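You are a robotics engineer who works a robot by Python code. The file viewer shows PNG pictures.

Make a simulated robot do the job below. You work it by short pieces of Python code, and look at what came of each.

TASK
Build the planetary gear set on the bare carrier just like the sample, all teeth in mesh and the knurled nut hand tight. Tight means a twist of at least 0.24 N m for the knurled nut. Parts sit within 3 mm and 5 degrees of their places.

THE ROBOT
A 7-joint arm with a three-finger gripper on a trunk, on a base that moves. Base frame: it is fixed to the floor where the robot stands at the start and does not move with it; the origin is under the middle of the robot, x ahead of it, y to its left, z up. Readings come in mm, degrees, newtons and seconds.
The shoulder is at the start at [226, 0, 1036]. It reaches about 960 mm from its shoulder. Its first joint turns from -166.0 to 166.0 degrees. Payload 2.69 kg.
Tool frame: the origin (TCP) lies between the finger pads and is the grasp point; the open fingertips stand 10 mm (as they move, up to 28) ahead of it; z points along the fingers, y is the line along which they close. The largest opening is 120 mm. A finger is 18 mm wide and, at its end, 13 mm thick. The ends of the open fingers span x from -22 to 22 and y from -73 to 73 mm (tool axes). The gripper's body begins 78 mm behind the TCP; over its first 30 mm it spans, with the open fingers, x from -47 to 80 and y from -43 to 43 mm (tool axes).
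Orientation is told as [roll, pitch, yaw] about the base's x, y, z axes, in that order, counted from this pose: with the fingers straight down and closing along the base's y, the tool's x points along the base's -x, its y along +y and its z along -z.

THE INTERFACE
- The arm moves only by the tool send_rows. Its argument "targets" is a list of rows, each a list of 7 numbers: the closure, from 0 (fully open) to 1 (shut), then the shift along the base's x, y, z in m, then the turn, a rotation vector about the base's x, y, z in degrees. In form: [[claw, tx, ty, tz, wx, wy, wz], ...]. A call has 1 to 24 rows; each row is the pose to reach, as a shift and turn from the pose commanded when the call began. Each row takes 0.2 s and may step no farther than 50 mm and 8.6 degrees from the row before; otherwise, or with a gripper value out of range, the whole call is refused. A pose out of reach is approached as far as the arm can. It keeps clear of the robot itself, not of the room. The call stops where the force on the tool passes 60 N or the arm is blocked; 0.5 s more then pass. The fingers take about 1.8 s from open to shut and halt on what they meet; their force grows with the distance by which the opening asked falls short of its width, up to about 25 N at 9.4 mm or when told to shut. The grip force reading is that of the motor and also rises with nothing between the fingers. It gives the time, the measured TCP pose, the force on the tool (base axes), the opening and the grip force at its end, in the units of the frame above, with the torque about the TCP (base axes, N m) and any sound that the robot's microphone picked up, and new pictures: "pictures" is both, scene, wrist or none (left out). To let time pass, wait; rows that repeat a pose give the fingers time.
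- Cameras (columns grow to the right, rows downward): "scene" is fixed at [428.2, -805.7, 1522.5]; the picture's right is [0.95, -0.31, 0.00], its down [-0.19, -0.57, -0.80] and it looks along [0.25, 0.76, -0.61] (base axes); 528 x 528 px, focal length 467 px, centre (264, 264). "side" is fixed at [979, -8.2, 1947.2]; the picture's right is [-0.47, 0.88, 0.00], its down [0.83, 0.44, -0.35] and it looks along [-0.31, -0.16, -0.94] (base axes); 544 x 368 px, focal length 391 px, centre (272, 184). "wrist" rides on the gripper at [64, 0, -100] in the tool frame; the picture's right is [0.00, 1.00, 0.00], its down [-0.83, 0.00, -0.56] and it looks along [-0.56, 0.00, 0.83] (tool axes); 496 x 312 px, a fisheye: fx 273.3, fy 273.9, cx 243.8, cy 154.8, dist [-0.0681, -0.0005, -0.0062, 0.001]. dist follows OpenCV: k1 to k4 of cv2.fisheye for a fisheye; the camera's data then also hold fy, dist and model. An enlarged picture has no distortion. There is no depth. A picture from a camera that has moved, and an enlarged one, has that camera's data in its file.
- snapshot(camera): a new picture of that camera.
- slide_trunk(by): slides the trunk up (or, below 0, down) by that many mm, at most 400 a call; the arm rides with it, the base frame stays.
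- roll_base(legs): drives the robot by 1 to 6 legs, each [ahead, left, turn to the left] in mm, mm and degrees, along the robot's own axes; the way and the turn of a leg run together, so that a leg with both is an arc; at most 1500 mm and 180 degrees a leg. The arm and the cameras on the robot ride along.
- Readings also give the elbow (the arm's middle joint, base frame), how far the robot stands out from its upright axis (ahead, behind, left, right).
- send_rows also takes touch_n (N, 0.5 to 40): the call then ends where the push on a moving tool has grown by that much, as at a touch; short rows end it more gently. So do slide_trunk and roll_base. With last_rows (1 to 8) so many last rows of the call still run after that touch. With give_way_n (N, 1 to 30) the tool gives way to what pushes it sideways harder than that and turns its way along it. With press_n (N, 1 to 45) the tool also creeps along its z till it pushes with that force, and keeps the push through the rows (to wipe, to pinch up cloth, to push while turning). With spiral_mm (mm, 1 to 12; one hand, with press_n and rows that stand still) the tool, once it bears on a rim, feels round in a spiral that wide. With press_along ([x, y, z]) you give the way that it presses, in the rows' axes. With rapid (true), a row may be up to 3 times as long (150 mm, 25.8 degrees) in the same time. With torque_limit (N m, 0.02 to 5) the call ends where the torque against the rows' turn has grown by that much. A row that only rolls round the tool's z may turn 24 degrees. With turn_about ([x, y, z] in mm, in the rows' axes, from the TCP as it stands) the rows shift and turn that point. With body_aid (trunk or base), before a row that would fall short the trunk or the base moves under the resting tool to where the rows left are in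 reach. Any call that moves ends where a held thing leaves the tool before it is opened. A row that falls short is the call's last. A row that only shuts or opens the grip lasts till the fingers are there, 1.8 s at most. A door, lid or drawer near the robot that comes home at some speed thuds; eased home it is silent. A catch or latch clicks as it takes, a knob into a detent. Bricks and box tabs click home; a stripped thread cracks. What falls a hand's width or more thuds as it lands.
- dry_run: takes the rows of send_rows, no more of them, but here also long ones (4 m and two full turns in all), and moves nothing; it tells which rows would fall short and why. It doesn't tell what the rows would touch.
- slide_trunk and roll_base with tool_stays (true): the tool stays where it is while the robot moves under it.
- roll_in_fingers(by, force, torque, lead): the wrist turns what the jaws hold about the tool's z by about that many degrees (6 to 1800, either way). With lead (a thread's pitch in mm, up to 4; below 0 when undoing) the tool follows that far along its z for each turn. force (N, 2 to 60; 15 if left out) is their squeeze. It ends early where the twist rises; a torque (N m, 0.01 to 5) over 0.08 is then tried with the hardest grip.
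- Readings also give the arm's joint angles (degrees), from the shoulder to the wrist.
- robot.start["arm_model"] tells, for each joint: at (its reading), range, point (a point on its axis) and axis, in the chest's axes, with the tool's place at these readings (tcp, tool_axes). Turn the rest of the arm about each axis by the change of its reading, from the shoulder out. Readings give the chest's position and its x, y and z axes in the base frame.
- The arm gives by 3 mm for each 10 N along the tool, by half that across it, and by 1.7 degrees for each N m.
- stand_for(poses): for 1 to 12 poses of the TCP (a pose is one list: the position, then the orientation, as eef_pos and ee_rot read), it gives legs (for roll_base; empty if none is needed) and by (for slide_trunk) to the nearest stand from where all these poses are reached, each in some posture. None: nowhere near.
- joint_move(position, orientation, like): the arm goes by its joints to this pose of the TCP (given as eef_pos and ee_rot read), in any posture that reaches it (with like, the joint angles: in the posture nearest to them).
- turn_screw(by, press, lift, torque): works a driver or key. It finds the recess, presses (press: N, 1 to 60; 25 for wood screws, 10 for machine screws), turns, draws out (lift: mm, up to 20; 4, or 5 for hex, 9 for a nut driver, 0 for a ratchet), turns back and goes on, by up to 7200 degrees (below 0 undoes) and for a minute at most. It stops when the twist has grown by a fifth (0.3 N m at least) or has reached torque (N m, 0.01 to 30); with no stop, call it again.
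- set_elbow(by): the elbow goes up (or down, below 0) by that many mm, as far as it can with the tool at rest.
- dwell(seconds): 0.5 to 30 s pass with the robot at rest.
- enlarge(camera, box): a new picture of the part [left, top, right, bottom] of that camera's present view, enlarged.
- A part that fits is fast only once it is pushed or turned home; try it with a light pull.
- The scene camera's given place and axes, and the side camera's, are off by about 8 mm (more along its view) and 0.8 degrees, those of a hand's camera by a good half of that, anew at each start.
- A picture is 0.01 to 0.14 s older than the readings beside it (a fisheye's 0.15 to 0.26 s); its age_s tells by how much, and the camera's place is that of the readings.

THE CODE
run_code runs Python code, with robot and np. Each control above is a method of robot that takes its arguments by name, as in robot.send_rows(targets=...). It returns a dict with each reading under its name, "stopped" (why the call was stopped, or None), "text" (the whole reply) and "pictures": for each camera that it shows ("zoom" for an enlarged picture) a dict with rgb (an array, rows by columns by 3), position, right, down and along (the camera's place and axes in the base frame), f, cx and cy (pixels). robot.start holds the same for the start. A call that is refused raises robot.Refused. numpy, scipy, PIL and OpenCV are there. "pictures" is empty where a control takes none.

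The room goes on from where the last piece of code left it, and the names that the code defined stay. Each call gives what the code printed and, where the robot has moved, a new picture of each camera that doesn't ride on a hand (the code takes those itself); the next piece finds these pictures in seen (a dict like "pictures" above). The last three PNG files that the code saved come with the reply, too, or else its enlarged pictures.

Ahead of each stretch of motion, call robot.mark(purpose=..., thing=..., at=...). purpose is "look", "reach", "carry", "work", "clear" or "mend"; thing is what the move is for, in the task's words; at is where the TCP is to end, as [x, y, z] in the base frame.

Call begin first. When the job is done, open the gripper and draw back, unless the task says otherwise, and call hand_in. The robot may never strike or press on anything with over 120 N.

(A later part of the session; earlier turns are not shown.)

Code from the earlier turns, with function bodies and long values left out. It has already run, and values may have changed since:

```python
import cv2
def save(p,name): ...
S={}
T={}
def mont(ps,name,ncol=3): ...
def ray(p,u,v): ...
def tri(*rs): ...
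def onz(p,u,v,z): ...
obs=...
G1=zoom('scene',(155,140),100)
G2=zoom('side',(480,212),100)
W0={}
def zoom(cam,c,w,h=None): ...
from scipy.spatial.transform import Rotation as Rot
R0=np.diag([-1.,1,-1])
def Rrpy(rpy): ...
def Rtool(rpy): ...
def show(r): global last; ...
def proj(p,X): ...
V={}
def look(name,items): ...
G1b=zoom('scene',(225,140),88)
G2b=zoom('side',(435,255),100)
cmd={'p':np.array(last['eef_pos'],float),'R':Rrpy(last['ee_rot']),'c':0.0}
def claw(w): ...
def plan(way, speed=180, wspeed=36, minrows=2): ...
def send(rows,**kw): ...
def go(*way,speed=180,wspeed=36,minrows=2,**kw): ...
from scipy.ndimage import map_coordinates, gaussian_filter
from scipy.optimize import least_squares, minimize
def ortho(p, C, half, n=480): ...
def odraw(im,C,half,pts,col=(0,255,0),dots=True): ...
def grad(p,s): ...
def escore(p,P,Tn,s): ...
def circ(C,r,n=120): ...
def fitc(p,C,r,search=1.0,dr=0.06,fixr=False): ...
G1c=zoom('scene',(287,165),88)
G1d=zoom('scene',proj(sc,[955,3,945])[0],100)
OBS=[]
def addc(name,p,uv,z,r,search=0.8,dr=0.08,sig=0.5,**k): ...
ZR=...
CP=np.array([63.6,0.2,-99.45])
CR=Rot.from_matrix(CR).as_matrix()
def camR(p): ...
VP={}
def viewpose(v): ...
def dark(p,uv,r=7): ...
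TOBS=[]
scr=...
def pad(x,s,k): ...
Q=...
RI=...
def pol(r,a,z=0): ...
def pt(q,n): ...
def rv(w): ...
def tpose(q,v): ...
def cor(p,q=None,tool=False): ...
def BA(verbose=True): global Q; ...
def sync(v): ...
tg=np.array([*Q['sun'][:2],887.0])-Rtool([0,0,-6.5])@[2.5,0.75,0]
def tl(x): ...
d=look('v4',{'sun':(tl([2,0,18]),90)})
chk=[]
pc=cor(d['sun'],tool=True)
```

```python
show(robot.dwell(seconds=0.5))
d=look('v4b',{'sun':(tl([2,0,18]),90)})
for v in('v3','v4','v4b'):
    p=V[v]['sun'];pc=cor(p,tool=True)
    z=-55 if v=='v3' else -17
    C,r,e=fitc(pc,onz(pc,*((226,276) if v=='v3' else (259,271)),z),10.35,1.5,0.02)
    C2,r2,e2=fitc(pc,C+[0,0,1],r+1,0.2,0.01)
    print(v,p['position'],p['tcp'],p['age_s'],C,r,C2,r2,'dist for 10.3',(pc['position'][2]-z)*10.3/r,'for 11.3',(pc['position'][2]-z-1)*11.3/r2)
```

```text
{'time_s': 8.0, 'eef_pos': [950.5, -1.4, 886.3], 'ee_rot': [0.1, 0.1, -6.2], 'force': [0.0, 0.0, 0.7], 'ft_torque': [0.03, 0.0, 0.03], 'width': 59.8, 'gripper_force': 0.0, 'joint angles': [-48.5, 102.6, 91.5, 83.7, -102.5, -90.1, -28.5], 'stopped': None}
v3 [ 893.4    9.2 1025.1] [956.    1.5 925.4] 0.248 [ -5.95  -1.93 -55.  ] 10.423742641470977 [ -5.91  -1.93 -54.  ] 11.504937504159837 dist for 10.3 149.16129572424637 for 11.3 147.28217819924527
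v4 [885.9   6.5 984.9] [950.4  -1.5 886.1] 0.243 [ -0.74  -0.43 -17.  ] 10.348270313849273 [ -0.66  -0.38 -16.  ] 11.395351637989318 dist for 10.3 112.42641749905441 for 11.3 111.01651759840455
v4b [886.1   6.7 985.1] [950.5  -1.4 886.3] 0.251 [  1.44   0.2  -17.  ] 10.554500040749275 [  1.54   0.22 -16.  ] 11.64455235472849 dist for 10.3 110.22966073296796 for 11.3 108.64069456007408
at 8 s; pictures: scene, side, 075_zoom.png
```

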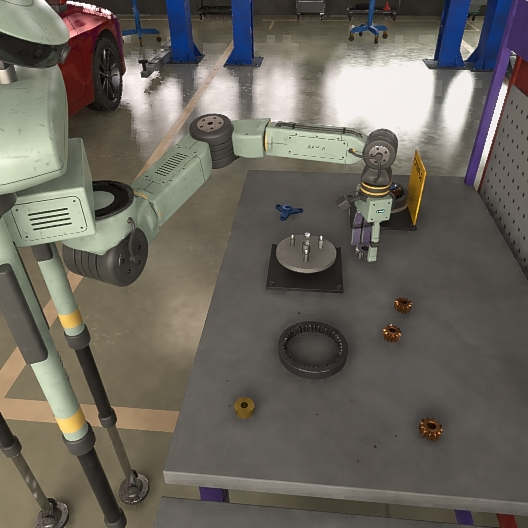

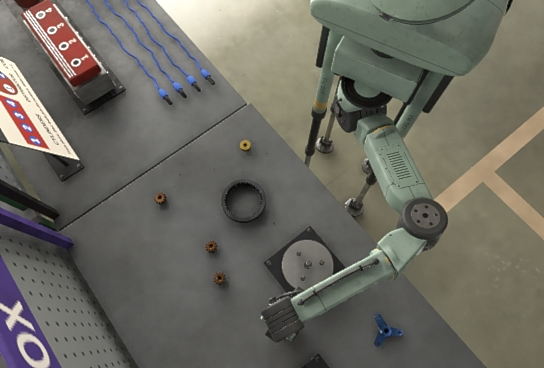

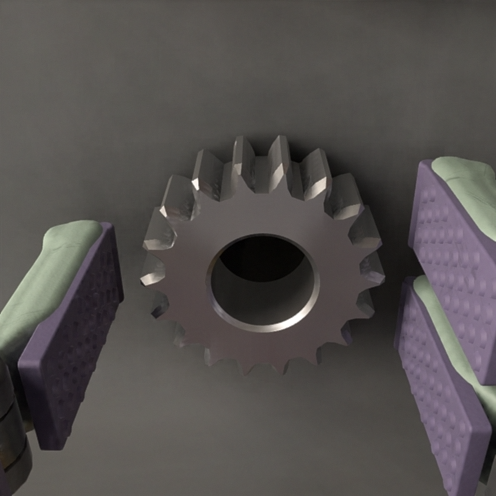

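```python
_look=look
def look(name,items,wait=True):
    if wait and name not in V: show(robot.dwell(seconds=0.5))
    return _look(name,items)
VS={'v0':1.5,'v1':6,'v2':6,'v3':6,'v4':6}
OBS.pop()
def addbore(name,p,C,ro,search=1.5,tool=False,sig=0.4,add=True,fixr=False):
    # chamfered bore: outer edge ro at the top face, inner edge 1 mm in and 1 mm down; stores the inner circle
    pc=cor(p,tool=tool);C=np.array(C,float)
    def f(x,s):
        c=C+[x[0],x[1],0];r=ro if fixr else x[2];return -(escore(pc,*circ(c,r,180),s)+0.7*escore(pc,*circ(c-[0,0,1],r-1.02,180),s))
    px=np.linalg.norm(C-pc['position'])/pc['f'];st=max(px*1.5,search/8);g=np.arange(-search,search+1e-6,st);s0=max(1.2,round(0.6*st/px))
    cand=sorted([(f((a,b,r),s0),a,b,r) for a in g for b in g for r in ([ro] if fixr else (ro*0.975,ro,ro*1.025))])[:4]
    o=min([minimize(f,np.array(c[1:]),args=(1.0,),method='Nelder-Mead',options=dict(initial_simplex=np.vstack([c[1:],np.array(c[1:])+np.eye(3)*px]),xatol=1e-3,fatol=1e-6)) for c in cand],key=lambda o:o.fun)
    c=C+[o.x[0],o.x[1],0];r=ro if fixr else o.x[2]
    if add: ci=c-[0,0,1];OBS.append(dict(n=name,p=p,uv=proj(pc,ci)[0],ang=(r-1.02)/np.linalg.norm(ci-pc['position'])*pc['f']/p['f'],sig=sig))
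    im=odraw(ortho(pc,c,r*1.5,200),c,r*1.5,circ(c,r,16)[0]);cv2.putText(im,f"{len(OBS)-1} {name} {r:.2f}",(2,12),0,0.42,(255,255,0),1);chk.append(im)
    return c,r
chk=[];print(addbore('sun',V['v4b']['sun'],[-0.2,0.2,-13],11.3,tool=True))
for x,s,k,uv in [(9,-1,1,(112,222)),(-9,-1,1,(123,301)),(22,1,1,(418,160)),(4,1,1,(408,246)),(-4,1,1,(403,277)),(-22,1,1,(394,345))]:
    TOBS.append((V['v4b']['sun'],'v4b',(lambda x,s:lambda q:[x,s*q['pad2'][0],q['pad2'][1]])(x,s),np.array(uv),1.5))
Q['pad2']=np.array([29.9,24.5])
# the fixed cameras' pictures of the hand lag less than the hand camera's: give them poses of their own
for v in('v1','v2','v3'): VP[v+'s']=viewpose(v);VS[v+'s']=2
TOBS=[(g,v+'s' if g['cam']!='wrist' and v in('v1','v2','v3') else v,f,uv,s) for g,v,f,uv,s in TOBS]
PRI=[lambda q:[(q[k][2]-q['sun'][2])/0.3 for k in('p1','p2','p3')],lambda q:[(q['pad2'][0]-29.9)/0.3]]
def BA(verbose=True,only=None):
    global Q
    views=sorted({o['p']['view'] for o in OBS if 'view' in o['p']}|{t[1] for t in TOBS})
    for v in views: Q.setdefault(v,np.zeros(6))
    keys=list(Q);ix=np.cumsum([0]+[len(Q[k]) for k in keys])
    un=lambda x:{k:x[ix[i]:ix[i+1]] for i,k in enumerate(keys)}
    def res(x,pr=False):
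        q=un(x);R=[];cc={}
        def C(p):
            if id(p) not in cc: cc[id(p)]=cor(p,q)
            return cc[id(p)]
        for i,o in enumerate(OBS):
            p=C(o['p']);X=pt(q,o['n']);e=proj(p,X)[0]-o['uv']
            ea=(q['rad'][RI[o['n']]]/np.linalg.norm(X-p['position'])*p['f']-o['ang']*o['p']['f']) if o.get('ang') else 0
            R+=[e/o['sig'],[ea/o['sig']/1.5]]
            if pr and max(abs(e).max(),abs(ea)/1.5)>2.5*o['sig']: print(i,o['n'],o['p'].get('view',o['p']['cam']),e,round(ea,2))
        for g,v,f,uv,s in TOBS:
            t,Rt=tpose(q,v);e=proj(C(g),t+Rt@np.array(f(q)))[0]-uv;R.append(e/s)
            if pr and abs(e).max()>4*s: print('tool',v,g['cam'],np.array(f(q)),e)
        for k in('scene','side'): R.append(q[k]/[10,10,10,.8,.8,.8,.15])
        R.append(q['wrist']/[5,5,2,.5,.5,.5,.15])
        for v in views: R.append(q[v]/np.array([.4,.4,.4,.08,.08,.08])/VS.get(v,1))
        for f in PRI: R.append(f(q))
        return np.concatenate(R)
    o=least_squares(res,np.concatenate([Q[k] for k in keys]),loss='soft_l1',f_scale=1.5,x_scale='jac',max_nfev=40)
    Q=un(o.x);sd_=un(np.sqrt(np.diag(np.linalg.pinv(o.jac.T@o.jac))))
    if verbose:
        res(o.x,True);print('cost',o.cost,len(o.fun))
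        for k in (only or keys): print(k,Q[k],'+-',sd_[k])
PRI.append(lambda q:[(q['wrist'][2]-3.5)/0.05])  # fix the gauge
BA()
print('sun in tool',(lambda t,R:R.T@(Q['sun']+[0,0,1]-t))(*tpose(Q,'v4b')))
mont(chk,'a.png')
```

```text
(array([ -0.26,   0.19, -13.  ]), np.float64(11.319225558246789))
tool v0 side [  17.02  -42.01 -129.86] [7.61 3.49]
cost 56.844192700385356 309
scene [ 6.08  1.19 -8.55  0.67 -0.49  0.4   0.03] +- [2.47 2.35 1.98 0.07 0.13 0.07 0.15]
side [-7.27  3.89  3.31  0.05 -0.47  0.15  0.03] +- [2.46 2.49 2.19 0.13 0.12 0.12 0.15]
wrist [ 0.7  -0.89  3.5   0.13 -0.04  0.47 -0.07] +- [0.46 0.35 0.05 0.14 0.14 0.13 0.15]
scr [  17.02  -42.01 -129.86  -93.87] +- [0.06 0.91 0.99 0.99]
pad [ 34.21  23.71 -24.56] +- [0.32 0.91 0.71]
car [792.36  -2.71 901.18   6.24  37.52  30.59  46.6 ] +- [0.46 0.48 0.97 0.16 0.09 0.25 0.32]
spi [841.99 251.29 869.73  -8.61  12.15] +- [0.59 0.55 0.97 0.14 0.13]
rad [ 6.63  4.33 10.37  6.29  6.2  63.91  4.9   2.46 67.98] +- [0.11 0.07 0.09 0.2  0.19 0.23 0.28 0.09 0.26]
sun [949.66   0.27 870.24] +- [0.59 0.4  1.03]
p1 [ 930.58 -199.39  870.22] +- [0.81 0.64 1.05]
p2 [ 865.99 -264.01  870.19] +- [0.87 0.73 1.05]
p3 [ 813.65 -469.46  870.32] +- [1.23 1.1  1.08]
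nut [ 547.31 -334.35  865.24] +- [1.03 1.13 1.22]
ring [ 705.61 -250.71  870.96] +- [0.82 0.81 1.08]
v0 [ 0.58 -0.37  0.28  0.03 -0.02  0.05] +- [0.64 0.61 0.47 0.1  0.1  0.11]
v1 [-1.38  1.71  0.53 -0.09 -0.08  0.1 ] +- [0.86 0.86 1.08 0.18 0.21 0.16]
v2 [-0.61  0.15 -0.52  0.01  0.02 -0.17] +- [0.55 0.54 0.86 0.16 0.18 0.15]
v3 [-0.07  0.43 -0.36 -0.03  0.01  0.06] +- [0.78 0.47 1.23 0.34 0.47 0.22]
pad2 [30.28 23.42] +- [0.23 0.9 ]
v1s [-0.74  1.47 -0.02 -0.09 -0.02 -0.04] +- [0.52 0.75 0.46 0.17 0.13 0.16]
v2s [-0.56  0.04 -0.33  0.   -0.02 -0.02] +- [0.53 0.72 0.51 0.15 0.13 0.15]
v3s [-0.22 -0.17 -0.44 -0.02  0.05  0.01] +- [0.58 0.71 0.58 0.15 0.13 0.15]
v4b [ 0.18 -0.12  0.09 -0.   -0.   -0.  ] +- [0.38 0.38 0.39 0.08 0.08 0.08]
sun in tool [-0.37  0.14 14.34]
at 8 s; pictures: a.png
```

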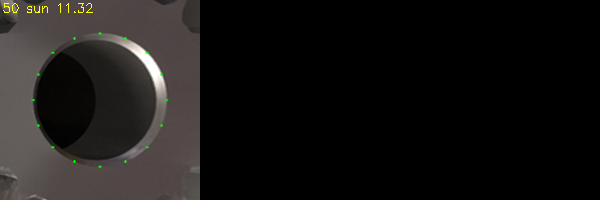

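```python
sync('v4b')
tg=cmd['p']+Rtool([0,0,-6.4])@[-2.8,-0.6,0]
robot.mark(purpose='reach',thing='sun gear',at=tg.tolist())
go((tg,-6.4,claw(54)),(tg,None,claw(38)),speed=10)
d=look('v5',{'sun':(tl([2,0,18]),90)})
def inhand(p,guess,ro,search=1.5):
    c,r=addbore('x',p,guess,ro,search=search,tool=True,add=False);o=cor(p,tool=True)['position']
    return R0@(o+(c-o)*ro/r)
chk=[];H=inhand(d['sun'],[-2.4,0.7,-14.3],11.39);print('sun top centre in tool',H)
mont([d['sun'],ortho(cor(d['sun'],tool=True),[0,0,-14.3],40),chk[0]],'a.png')
```

```text
at [949.3    0.1  885.58] [ 0.28  0.14 -6.13]
{'time_s': 9.5, 'eef_pos': [951.0, -0.9, 886.5], 'ee_rot': [-0.4, -0.4, -6.7], 'force': [0.9, -0.1, 1.6], 'ft_torque': [0.06, 0.03, 0.0], 'width': 47.8, 'gripper_force': 24.1, 'joint angles': [-48.7, 102.2, 91.1, 83.4, -102.4, -89.8, -27.7], 'stopped': None}
>> ["joints allow a turn about the tool's z of: [200.0, -150.0]"]
{'time_s': 10.0, 'eef_pos': [951.0, -0.9, 886.5], 'ee_rot': [-0.4, -0.4, -6.7], 'force': [-0.2, 0.0, 0.2], 'ft_torque': [0.03, 0.01, -0.01], 'width': 47.8, 'gripper_force': 23.7, 'joint angles': [-48.7, 102.2, 91.1, 83.4, -102.4, -89.8, -27.7], 'stopped': None}
sun top centre in tool [ 1.93  0.7  15.13]
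at 10 s; pictures: scene, side, a.png
```

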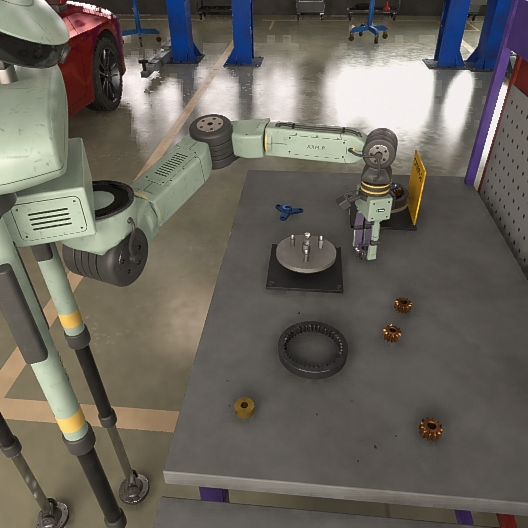

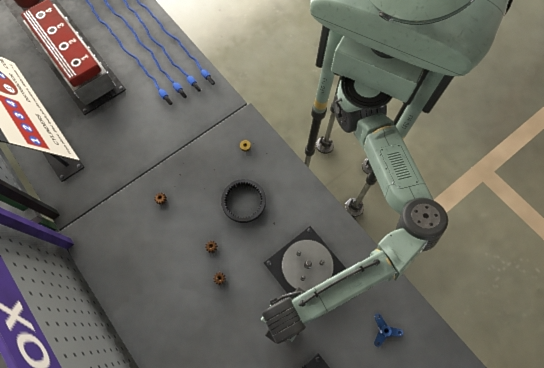

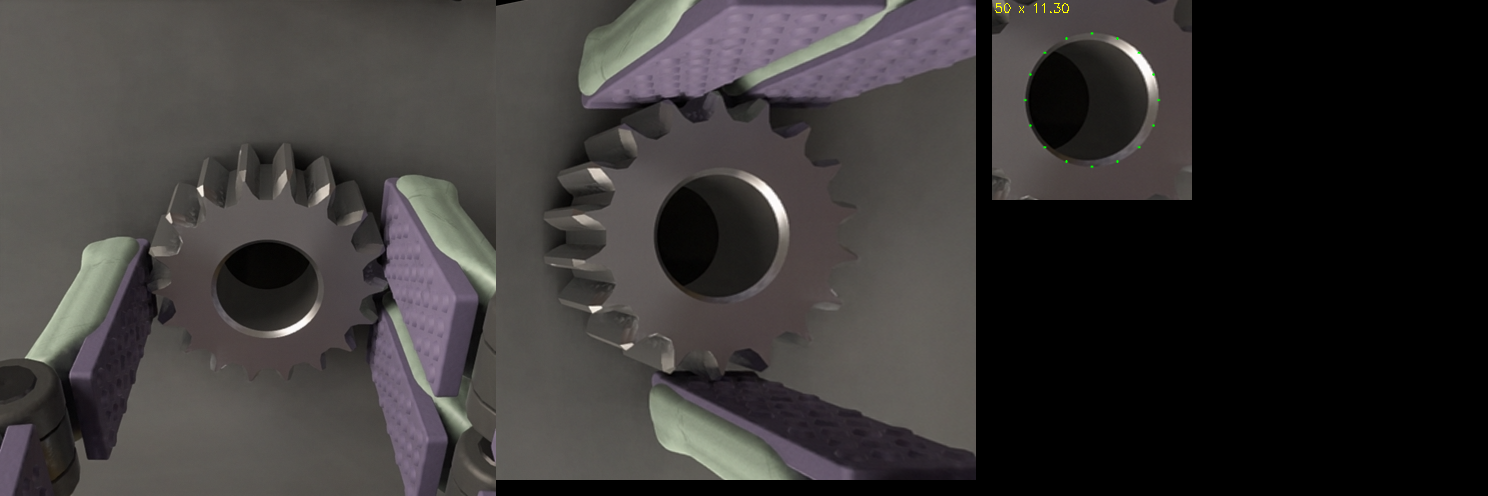

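```python
print(viewpose('v5')[0])
cmd.update(p=np.array([675.6,243.0,1024.6])+[277.57,-243.88,-138.13],R=Rrpy([-0.21,-0.29,-6.68]))
CAR=Q['car'][:3].copy()
tg=np.array([CAR[0],CAR[1],976.])-Rtool([0,0,-5.3])@H
robot.mark(purpose='carry',thing='sun gear',at=tg.tolist())
go(([950,-1,925],None,None),([900,-2,988],-6,None),([840,-3,999],-5.3,None),(tg,-5.3,None),speed=150)
d=look('v6',{'sun':(tl([2,0,18]),70),'pinA':(pt(Q,'pinA'),45),'pinC':(pt(Q,'pinC'),45),'plate':(CAR,150)})
print(tg,viewpose('v6')[0])
chk=[];H=inhand(d['sun'],R0@H,11.39);print('sun top centre in tool',H)
def addp(name,p,search=2.0,sig=0.5,r=None,dr=0.04):
    pc=cor(p);C,rr,e=fitc(pc,pt(Q,name),r or Q['rad'][RI[name]],search,dr)
    OBS.append(dict(n=name,p=p,uv=proj(pc,C)[0],ang=rr/np.linalg.norm(C-pc['position']),sig=sig))
    im=odraw(ortho(pc,C,rr*1.5,200),C,rr*1.5,circ(C,rr,16)[0]);cv2.putText(im,f"{len(OBS)-1} {name} {rr:.2f}",(2,12),0,0.42,(255,255,0),1);chk.append(im)
    print(name,C,C-pt(Q,name),round(rr,2));return C
for k in('pinA','pinC','plate'): addp(k,d[k])
mont([d['full'],d['plate'],d['sun'],d['pinA'],d['pinC']],'a.png');mont(chk,'b.png',4)
```

```text
[952.79   0.71 886.28]
{'time_s': 12.3, 'eef_pos': [793.5, -1.6, 989.5], 'ee_rot': [0.0, -0.2, -5.2], 'force': [0.0, 0.0, -1.8], 'ft_torque': [-0.02, 0.0, -0.01], 'width': 47.8, 'gripper_force': 23.8, 'joint angles': [-69.8, 112.0, 74.8, 112.0, -116.1, -94.9, -40.7], 'stopped': None}
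>> ["joints allow a turn about the tool's z of: [220.0, -40.0]"]
{'time_s': 12.8, 'eef_pos': [793.6, -1.5, 989.4], 'ee_rot': [0.1, 0.0, -5.0], 'force': [-0.8, -0.2, -1.3], 'ft_torque': [0.0, 0.03, -0.01], 'width': 47.8, 'gripper_force': 23.3, 'joint angles': [-69.8, 112.0, 74.8, 112.0, -116.0, -94.9, -40.8], 'stopped': None}
[794.21  -3.58 991.13] [793.6   -0.23 989.31]
sun top centre in tool [ 2.03  0.69 14.98]
pinA [771.25  28.62 931.77] [1.08 1.06 0.  ] 2.52
pinC [778.42 -35.92 931.77] [1.18 1.13 0.  ] 2.51
plate [793.36  -1.39 901.18] [1.   1.32 0.  ] 68.01
at 13 s; pictures: scene, side, a.png, b.png
```

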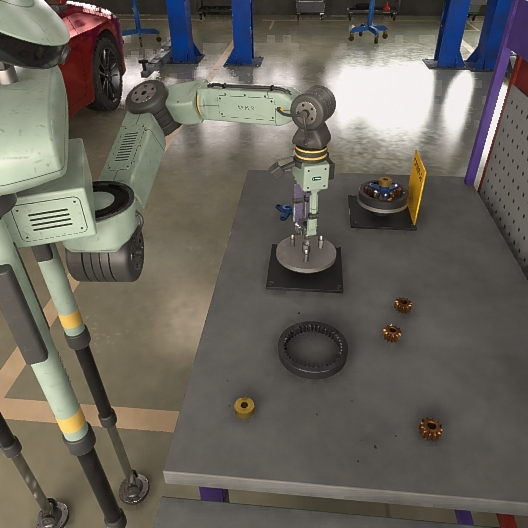

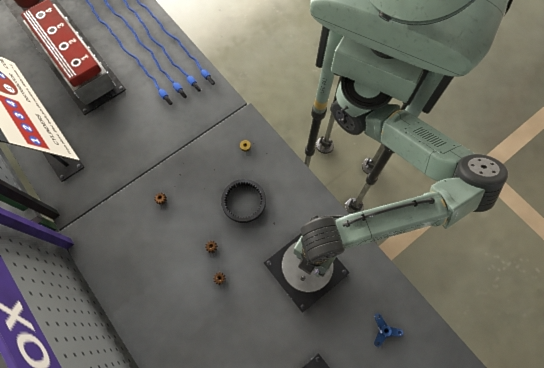

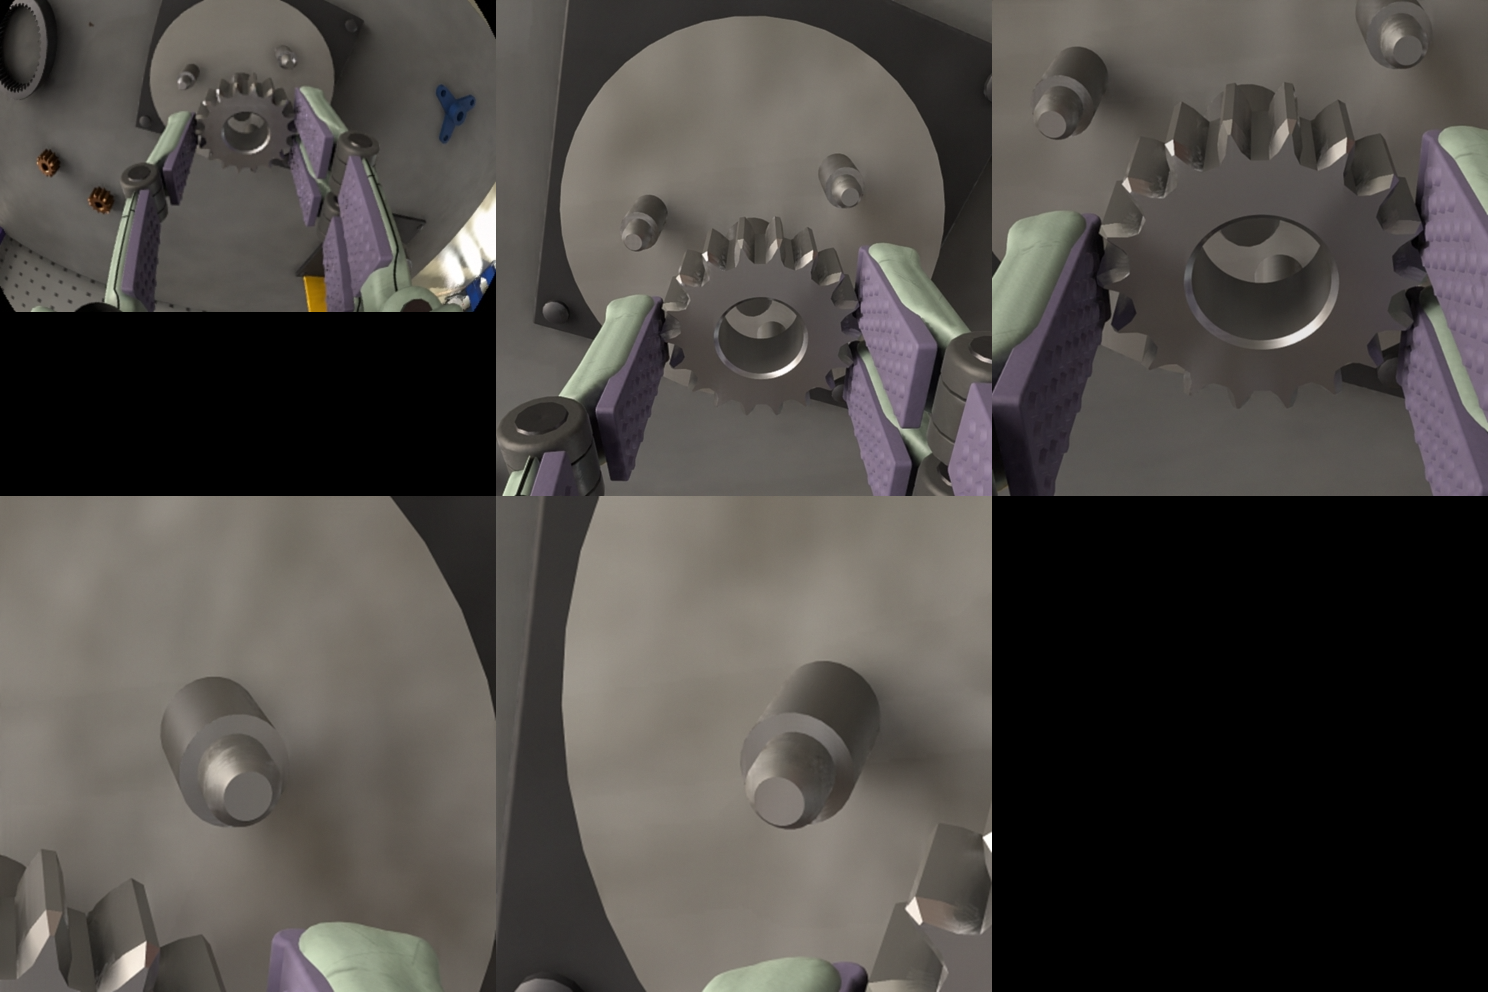

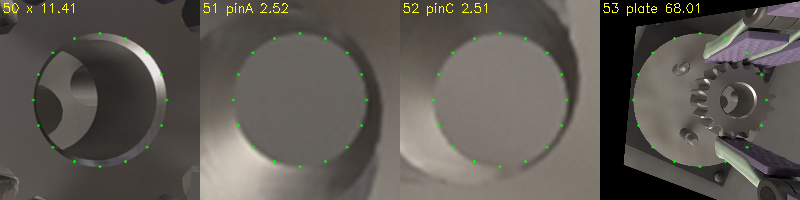

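```python
d=look('v6',{'p1':(Q['p1'],50),'p2':(Q['p2'],50),'spider':(pt(Q,'spider')-[0,0,10],90)})
def addb(name,p,search=2.5,sig=0.6):
    c,r=addbore(name,p,Q[name]+[0,0,1],Q['rad'][RI[name]]+1.02,search=search,sig=sig);print(name,c,c-Q[name]-[0,0,1],round(r,2));return c
chk=[]
for k in('p1','p2'): addb(k,d[k])
for k in('spider','sp1','sp2','sp3'): addp(k,d['spider'],search=3,sig=0.8)
class DD(dict):
    def get(s,k,dflt=None): return dict.get(s,k,2.0)
VS=DD(VS)
BA(only=['wrist','car','spi','rad','p1','p2','v6'])
def held(v,h):
    t,R=tpose(Q,v);return t+R@h
print('gear bottom - shaft',held('v6',H+[0,0,20])-Q['car'][:3], cmd['p'],tpose(Q,'v6')[0],Rot.from_matrix(tpose(Q,'v6')[1]@R0).as_euler('xyz',degrees=True))
mont(chk,'a.png',6)
```

```text
p1 [ 930.9  -196.33  871.22] [0.31 3.05 0.  ] 7.26
p2 [ 866.95 -260.68  871.19] [0.96 3.33 0.  ] 7.23
spider [842.56 253.53 869.73] [0.57 2.24 0.  ] 6.71
sp1 [828.82 288.8  857.58] [0.52 2.58 0.  ] 4.47
sp2 [879.59 247.88 857.58] [0.5  2.21 0.  ] 4.44
sp3 [819.09 224.16 857.58] [0.52 2.19 0.  ] 4.45
tool v0 side [  17.01  -42.29 -130.12] [7.61 3.65]
cost 59.46578468056894 342
wrist [ 0.87 -0.73  3.5   0.08 -0.11  0.45 -0.07] +- [0.43 0.32 0.05 0.12 0.13 0.12 0.13]
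car [792.8   -2.63 901.33   6.3   37.51  30.61  46.61] +- [0.5  0.52 0.76 0.13 0.08 0.23 0.31]
spi [842.16 251.45 869.8   -8.58  12.14] +- [0.58 0.62 0.78 0.14 0.12]
rad [ 6.64  4.34 10.37  6.28  6.2  63.9   4.9   2.5  68.02] +- [0.11 0.07 0.09 0.14 0.19 0.24 0.28 0.05 0.23]
p1 [ 931.18 -199.09  870.29] +- [0.87 0.75 0.87]
p2 [ 866.72 -263.74  870.32] +- [0.92 0.82 0.87]
v6 [-0.75 -0.85  0.21 -0.15 -0.08 -0.09] +- [0.5  0.52 0.55 0.11 0.12 0.11]
gear bottom - shaft [-1.88  2.42 53.21] [794.21  -3.58 991.13] [792.85  -1.08 989.53] [-0.   -0.06 -5.12]
at 13 s; pictures: a.png
```

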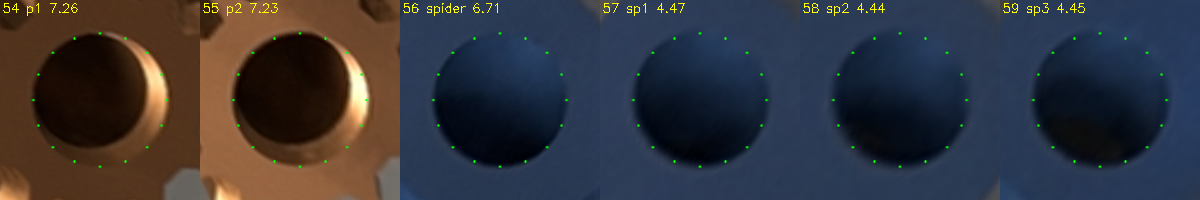

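```python
def sync(v):
    t,Rt=tpose(Q,v);print('cmd',cmd['p'],'seen at',t,Rot.from_matrix(Rt@R0).as_euler('xyz',degrees=True));cmd['p']=t.copy()
def locate(v):
    # pose of one view from its observations, all else fixed
    O=[o for o in OBS if o['p'].get('view')==v]
    def res(x):
        q=dict(Q);q[v]=x;R=[x/np.array([1,1,1,.12,.12,.12])]
        for o in O:
            p=cor(o['p'],q);X=pt(q,o['n']);R+=[(proj(p,X)[0]-o['uv'])/o['sig'],[(q['rad'][RI[o['n']]]/np.linalg.norm(X-p['position'])*p['f']-o['ang']*o['p']['f'])/o['sig']/1.5]]
        return np.concatenate(R)
    o=least_squares(res,np.zeros(6),loss='soft_l1');Q[v]=o.x;print(v,o.x,'res',o.fun[6:])
sync('v6')
tg=Q['car'][:3]+[0,0,25]-Rtool([0,0,-5.2])@(H+[0,0,20])
robot.mark(purpose='carry',thing='sun gear',at=tg.tolist())
go((tg+[0,0,22],None,None),(tg,None,None),speed=30,touch_n=6)
d=look('v7',{'pinA':(pt(Q,'pinA'),35),'pinC':(pt(Q,'pinC'),35),'plate':(CAR,150),'stud':(pt(Q,'stud'),50)})
chk=[]
for k in('pinA','pinC','plate','stud'): addp(k,d[k])
locate('v7');print('gear bottom - shaft',held('v7',H+[0,0,20])-Q['car'][:3])
mont([d['plate'],d['stud']],'a.png',2);mont(chk,'b.png',4)
```

```text
cmd [794.21  -3.58 991.13] seen at [792.85  -1.08 989.53] [-0.   -0.06 -5.12]
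{'time_s': 14.4, 'eef_pos': [795.4, -4.3, 963.2], 'ee_rot': [0.0, 0.0, -5.0], 'force': [0.3, -0.4, -1.5], 'ft_torque': [0.04, -0.02, 0.01], 'width': 47.8, 'gripper_force': 23.5, 'joint angles': [-69.0, 110.1, 77.4, 113.6, -113.3, -92.9, -41.9], 'stopped': None}
>> ["joints allow a turn about the tool's z of: [220.0, -60.0]"]
{'time_s': 14.9, 'eef_pos': [795.4, -4.3, 963.4], 'ee_rot': [0.0, 0.0, -5.0], 'force': [-0.3, -1.7, -1.6], 'ft_torque': [-0.01, 0.0, 0.02], 'width': 47.8, 'gripper_force': 23.8, 'joint angles': [-69.0, 110.1, 77.4, 113.6, -113.3, -92.9, -41.9], 'stopped': None}
pinA [771.34  28.62 931.94] [0.75 1.02 0.  ] 2.51
pinC [778.37 -35.92 931.94] [0.65 1.05 0.  ] 2.51
plate [793.51  -1.43 901.33] [0.71 1.19 0.  ] 67.99
stud [793.52  -1.67 947.94] [0.72 0.96 0.  ] 4.97
v7 [-0.72 -0.94  0.04 -0.1  -0.    0.05] res [ 0.1   0.04 -0.21 -0.21  0.24 -0.16 -0.74  0.02 -0.13  0.3  -0.42 -0.98]
gear bottom - shaft [ 1.2  -0.72 26.53]
at 15 s; pictures: scene, side, a.png, b.png
```

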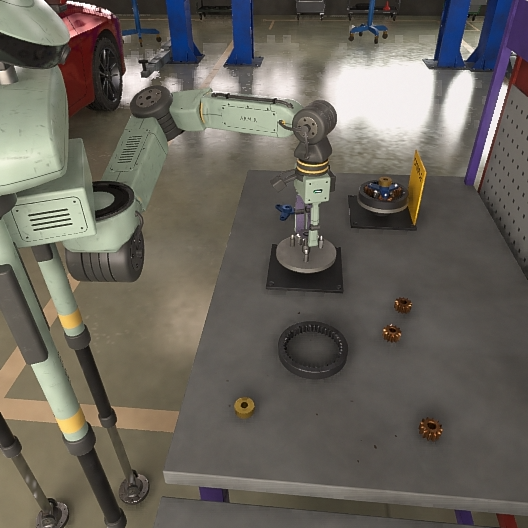

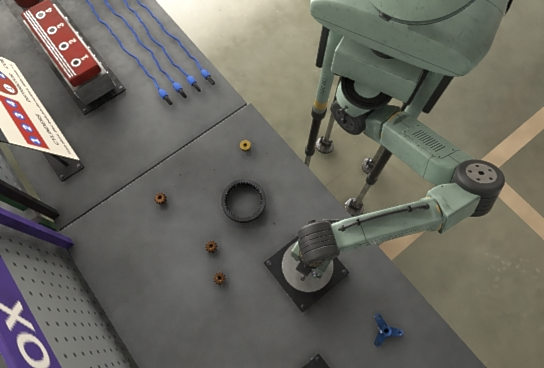

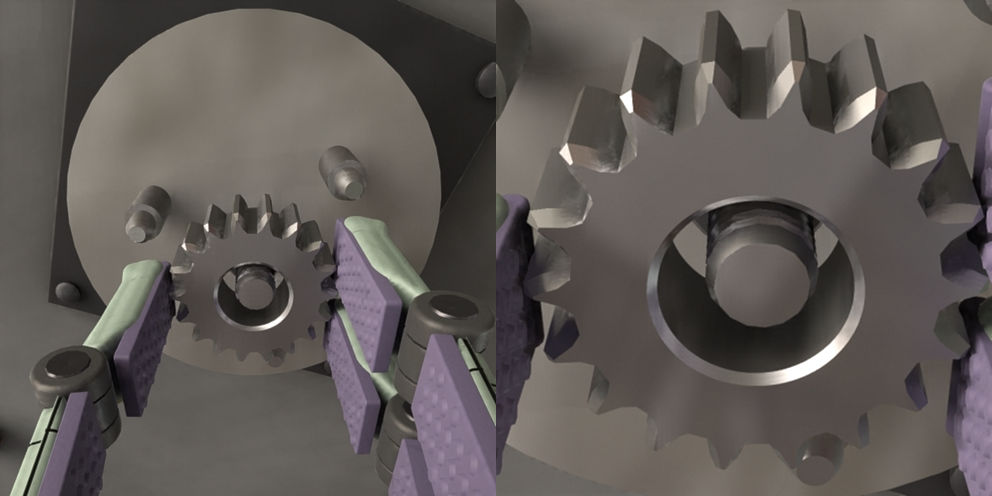

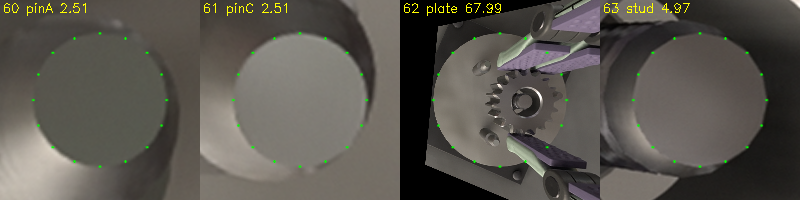

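```python
def here(off=None):
    # the tool's pose from the hand camera's place
    p=robot.snapshot(camera='wrist')['pictures']['wrist'];Rt=camR(p)@CR.T;e=OFF if off is None else off
    return p['position']-Rt@CP+e[:3],rv(e[3:])@Rt
def rpy(Rt): return Rot.from_matrix(Rt@R0).as_euler('xyz',degrees=True)
OFF=Q['v7'].copy()
sync('v7')
tg=cmd['p']+[-0.9,0.55,-13]
robot.mark(purpose='carry',thing='sun gear',at=tg.tolist())
go((tg+[0,0,10],None,None),(tg,None,None),speed=10,touch_n=7)
t,R=here();print(t+R@(H+[0,0,20])-Q['car'][:3],rpy(R))
d=look('v8',{'stud':(pt(Q,'stud')-[0,0,15],100)},wait=False)
mont([d['stud'],zoom('scene',(306,240),70)],'a.png',2)
```

```text
cmd [794.76  -3.5  961.31] seen at [795.92  -4.25 962.85] [ 0.05 -0.06 -5.07]
{'time_s': 16.8, 'eef_pos': [795.1, -3.7, 950.5], 'ee_rot': [-0.1, -0.2, -5.1], 'force': [2.2, -1.1, -0.5], 'ft_torque': [-0.06, -0.07, -0.03], 'width': 47.8, 'gripper_force': 23.8, 'joint angles': [-69.6, 109.7, 78.8, 114.9, -112.4, -91.2, -42.0], 'stopped': None}
>> ["joints allow a turn about the tool's z of: [220.0, -70.0]"]
[-0.57 -1.04 14.11] [-0.17 -0.13 -4.95]
at 17 s; pictures: scene, side, a.png
```

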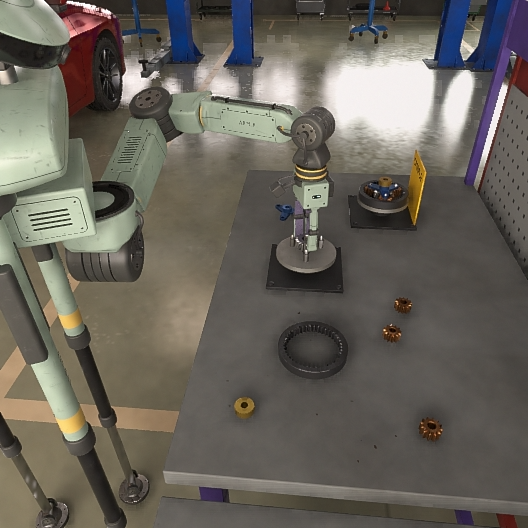

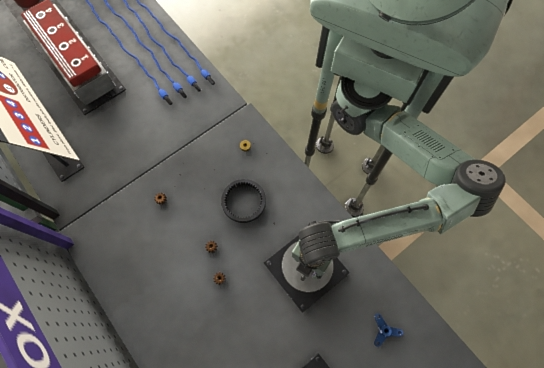

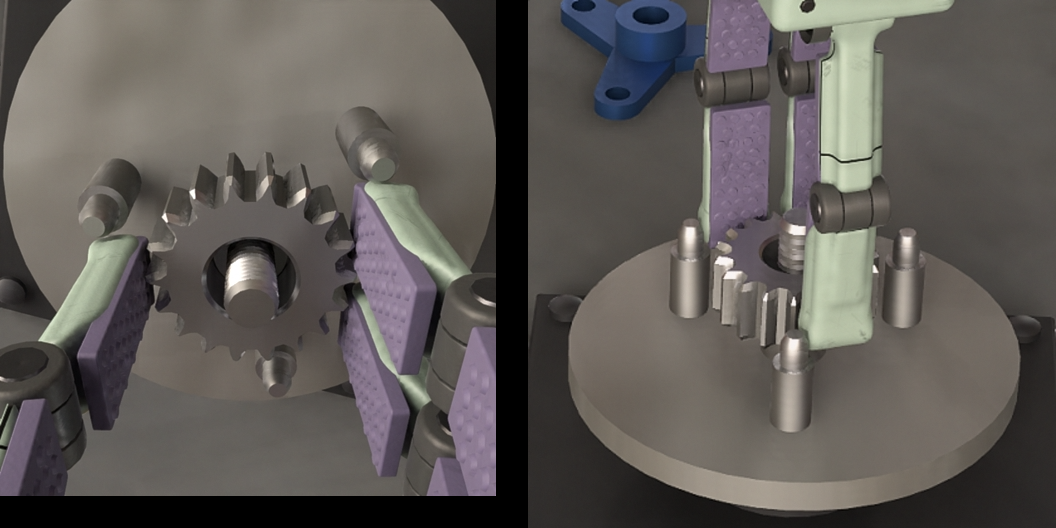

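```python
robot.mark(purpose='clear',thing='sun gear',at=cmd['p'].tolist())
send([[claw(54),0,0,0,0,0,0]])
ims=[ortho(cor(T[k]),Q[k],24,400) for k in('p1','p2','p3')]+[ortho(cor(V['v6'][k]),Q[k],24,400) for k in('p1','p2')]+[ortho(cor(S['p3']),Q['p3'],24,400)]
def phaseF(p,C,N,r0,r1,a0=0,a1=360,col=(1,0,-1)):
    a=np.arange(a0,a1,0.5);rr=np.linspace(r0,r1,8);im=np.asarray(p['rgb']).astype(float)@np.array(col,float)
    P=np.array([np.array(C)+pol(r,x) for x in a for r in rr]);uv=proj(p,P)-0.5
    v=map_coordinates(im,[uv[:,1],uv[:,0]],order=1).reshape(len(a),-1).mean(1);z=((v-v.mean())*np.exp(1j*N*np.radians(a))).mean()
    return round(np.degrees(np.angle(z))/N%(360/N),2),round(abs(z),1)
for k in('p1','p2','p3'):
    for p in [T[k],S[k]]+([V['v6'][k]] if k!='p3' else []):
        pc=cor(p);dv=Q[k]-pc['position'];a=np.degrees(np.arctan2(dv[1],dv[0]));print(k,p['cam'],phaseF(pc,Q[k],12,14,16.5,a-60,a+60))
mont(ims,'a.png');save(zoom('scene',(306,240),70),'b.png')
```

```text
{'time_s': 17.4, 'eef_pos': [795.0, -3.5, 950.4], 'ee_rot': [0.1, 0.3, -5.1], 'force': [0.0, -0.4, -0.1], 'ft_torque': [0.01, -0.01, 0.02], 'width': 53.6, 'gripper_force': 0.1, 'joint angles': [-69.2, 109.8, 79.0, 114.5, -112.6, -91.6, -42.0], 'stopped': None}
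>> ['mean force: [0.74, -0.77, -0.45]', "joints allow a turn about the tool's z of: [220.0, -70.0]"]
p1 side (np.float64(28.38), np.float64(12.4))
p1 scene (np.float64(28.4), np.float64(9.0))
p1 wrist (np.float64(26.93), np.float64(13.3))
p2 side (np.float64(5.12), np.float64(12.6))
p2 scene (np.float64(5.07), np.float64(9.6))
p2 wrist (np.float64(4.71), np.float64(16.5))
p3 side (np.float64(18.95), np.float64(11.7))
p3 scene (np.float64(17.62), np.float64(11.4))
at 17 s; pictures: scene, side, a.png, b.png
```

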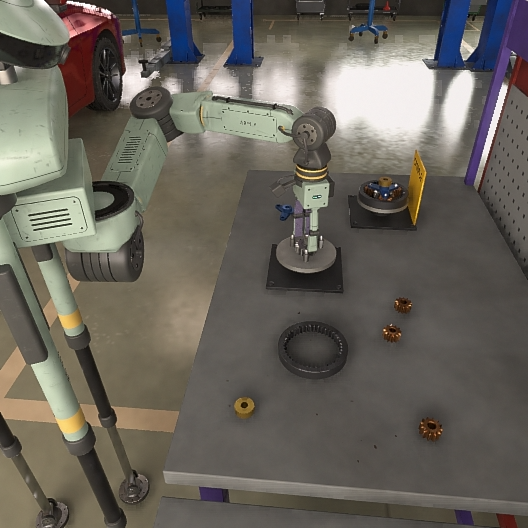

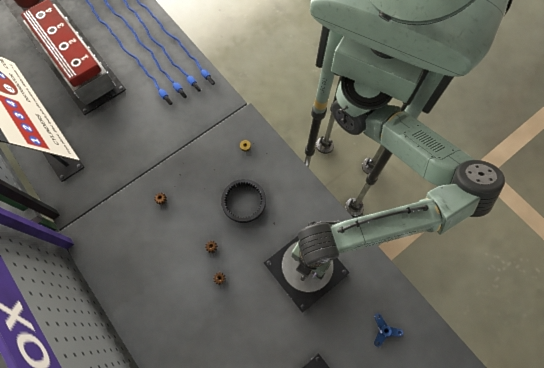

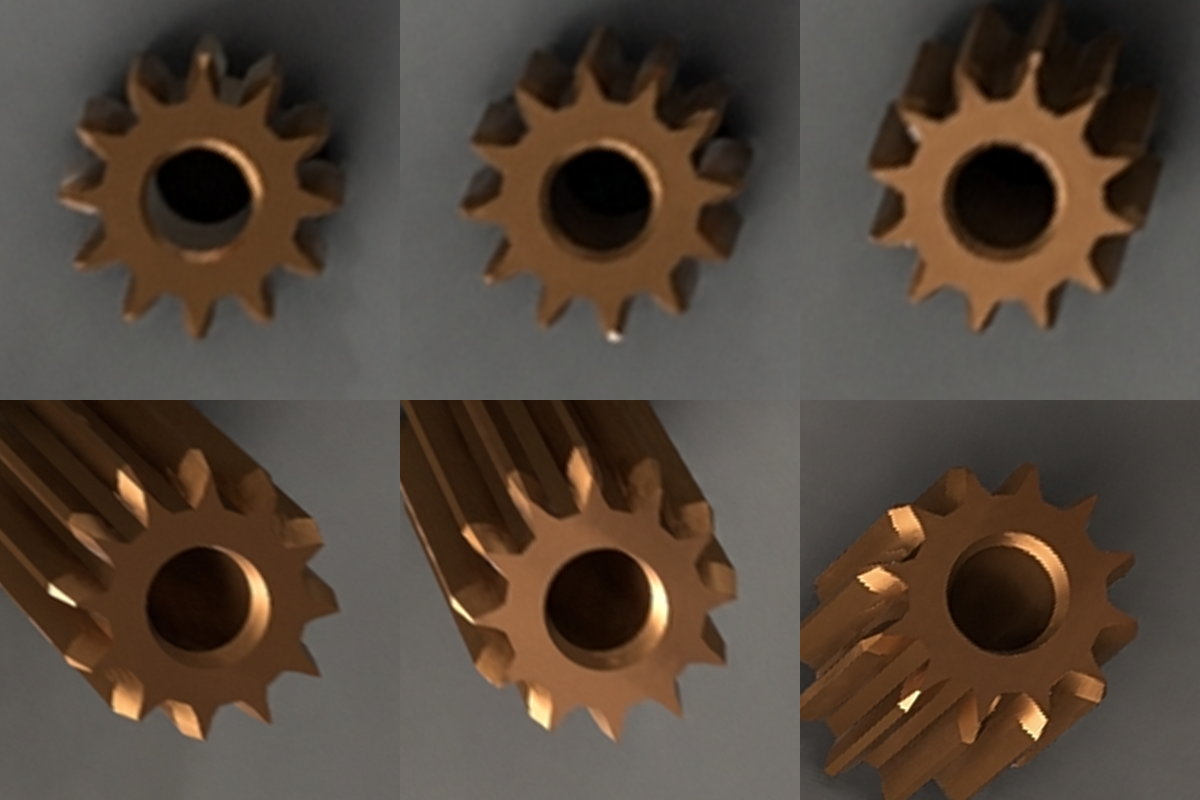

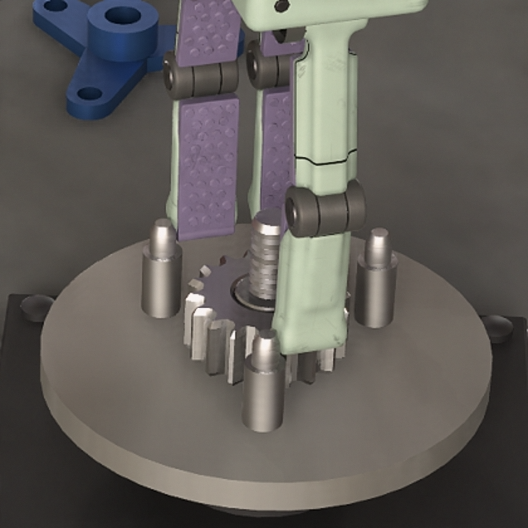

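```python
PH={'p1':28.3,'p2':5.0,'p3':18.3}
cmd['p']=(cmd['p']+here()[0])/2
yaw=-1.7;tg=Q['p1']+[0,0,1]-Rtool([0,0,yaw])@[0,1.15,13.3]
robot.mark(purpose='reach',thing='first planet gear',at=tg.tolist())
p0=cmd['p'].copy()
go((p0+[0,0,34],None,None),([850,-80,985],-4,claw(50)),(tg+[-2,3,50],yaw,claw(48)),(tg+[0,0,18],yaw,None),(tg,yaw,None),speed=140)
d=look('v9',{'g':(tl([0,0,16]),60)})
chk=[];h=inhand(d['g'],[0,1.15,-13.3],7.3,search=3.5);print('planet top centre in tool',h)
def gearmodel(N,ph,C,campos):
    rp=1.25*N;rr=rp-3.1;rt=rp+2.35;P=[];Tn=[]
    def seg(a,b,n,M):
        a=np.array(a,float);b=np.array(b,float);u=(np.arange(n)+.5)/n
        P.append((a+u[:,None]*(b-a))@M.T+C);Tn.append(np.tile(M@(b-a)/np.linalg.norm(b-a),(n,1)))
    dv=campos-C;ac=np.degrees(np.arctan2(dv[1],dv[0]))
    for k in range(N):
        a=ph+360*k/N;M=rv([0,0,a])
        for s in(1,-1):
            seg([rr,s*GM[0],0],[rp-0.3,s*GM[1],0],6,M)
            seg([rp,s*GM[2],-2],[rt,s*GM[3],-2],5,M)
    return np.vstack(P),np.vstack(Tn)
GM=[2.0,0.6,1.5,0.5]
def fitphase(pc,C,N,n=400):
    C=np.array(C,float);g=np.arange(0,360/N,0.5);e=[escore(pc,*gearmodel(N,a,C,pc['position']),1.5) for a in g];a0=g[np.argmax(e)]
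    g=a0+np.arange(-1.5,1.51,0.1);e=[escore(pc,*gearmodel(N,a,C,pc['position']),1.5) for a in g];a0=g[np.argmax(e)]
    hf=1.25*N+6;Cz=C-[0,0,2];im=odraw(ortho(pc,Cz,hf,n),Cz,hf,np.array([Cz+pol(1.25*N+2.35,a0+360*k/N) for k in range(N)]))
    return a0,im
ph,im=fitphase(cor(d['g'],tool=True),R0@h,12,496);print(ph)
mont([d['g'],im,chk[0]],'a.png')
```

```text
{'time_s': 20.5, 'eef_pos': [931.0, -198.4, 885.4], 'ee_rot': [-0.1, 0.1, -2.0], 'force': [-0.8, -0.8, -0.4], 'ft_torque': [0.04, -0.01, 0.01], 'width': 47.6, 'gripper_force': 0.0, 'joint angles': [-29.6, 103.3, 91.8, 85.7, -103.5, -89.1, -53.5], 'stopped': None}
>> ["joints allow a turn about the tool's z of: [220.0, -120.0]"]
{'time_s': 21.0, 'eef_pos': [932.7, -199.7, 885.6], 'ee_rot': [-0.2, 0.1, -2.0], 'force': [0.9, -1.0, -0.8], 'ft_torque': [0.02, 0.0, -0.03], 'width': 47.6, 'gripper_force': 0.0, 'joint angles': [-29.5, 103.3, 91.8, 85.5, -103.5, -89.2, -53.5], 'stopped': None}
planet top centre in tool [ 0.76  0.46 12.59]
0.8000000000000012
at 21 s; pictures: scene, side, a.png
```

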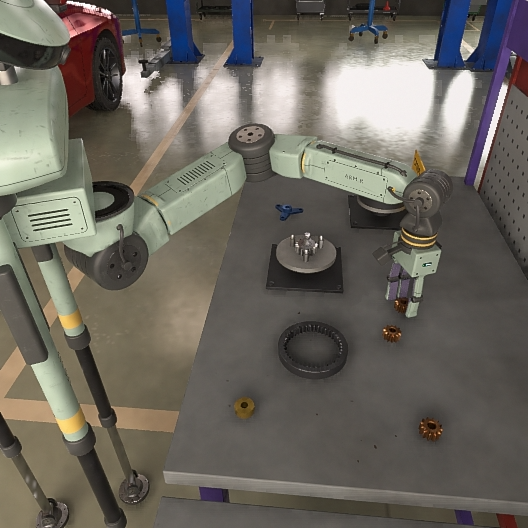

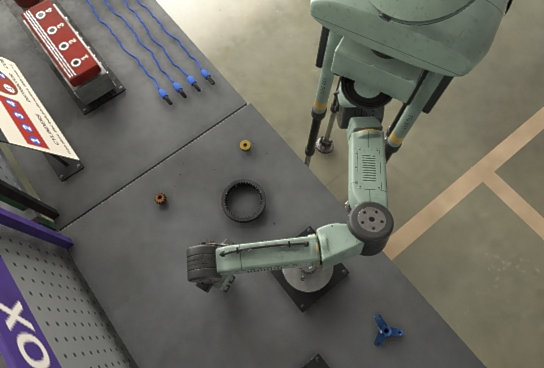

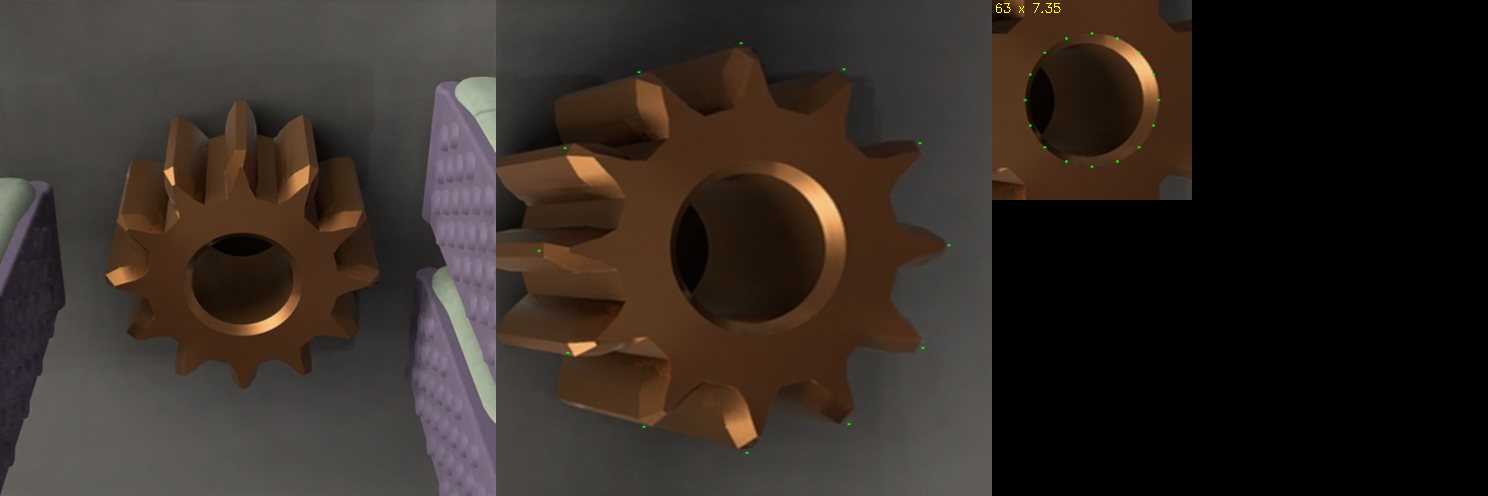

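```python
robot.mark(purpose='reach',thing='first planet gear',at=cmd['p'].tolist())
send([[claw(22),0,0,0,0,0,0]])
Ts=zoom('side',(307,265),90);Ss=zoom('scene',(306,250),88)
CAR=Q['car'][:3].copy()
s1,im1=fitphase(cor(Ts),CAR+[0,0,20],18,496);print('sun phase',s1)
d=look('v10',{'g':(tl([0,0,16]),60)},wait=False)
chk=[];h=inhand(d['g'],[0,1.15,-13.3],7.35,search=2);print('planet top centre in tool',h)
ph,im=fitphase(cor(d['g'],tool=True),R0@h,12,496);print(ph)
mont([im1,im,Ss],'a.png')
```

```text
{'time_s': 21.7, 'eef_pos': [932.7, -199.7, 885.7], 'ee_rot': [-0.2, 0.1, -2.0], 'force': [0.2, -0.3, 0.2], 'ft_torque': [-0.02, -0.02, -0.03], 'width': 32.3, 'gripper_force': 24.7, 'joint angles': [-29.5, 103.3, 91.8, 85.5, -103.5, -89.2, -53.5], 'stopped': None}
>> ['mean force: [0.19, -0.11, -0.08]', "joints allow a turn about the tool's z of: [220.0, -120.0]"]
sun phase 1.9000000000000012
planet top centre in tool [ 0.36  1.12 13.39]
0.9000000000000012
at 22 s; pictures: scene, side, a.png
```

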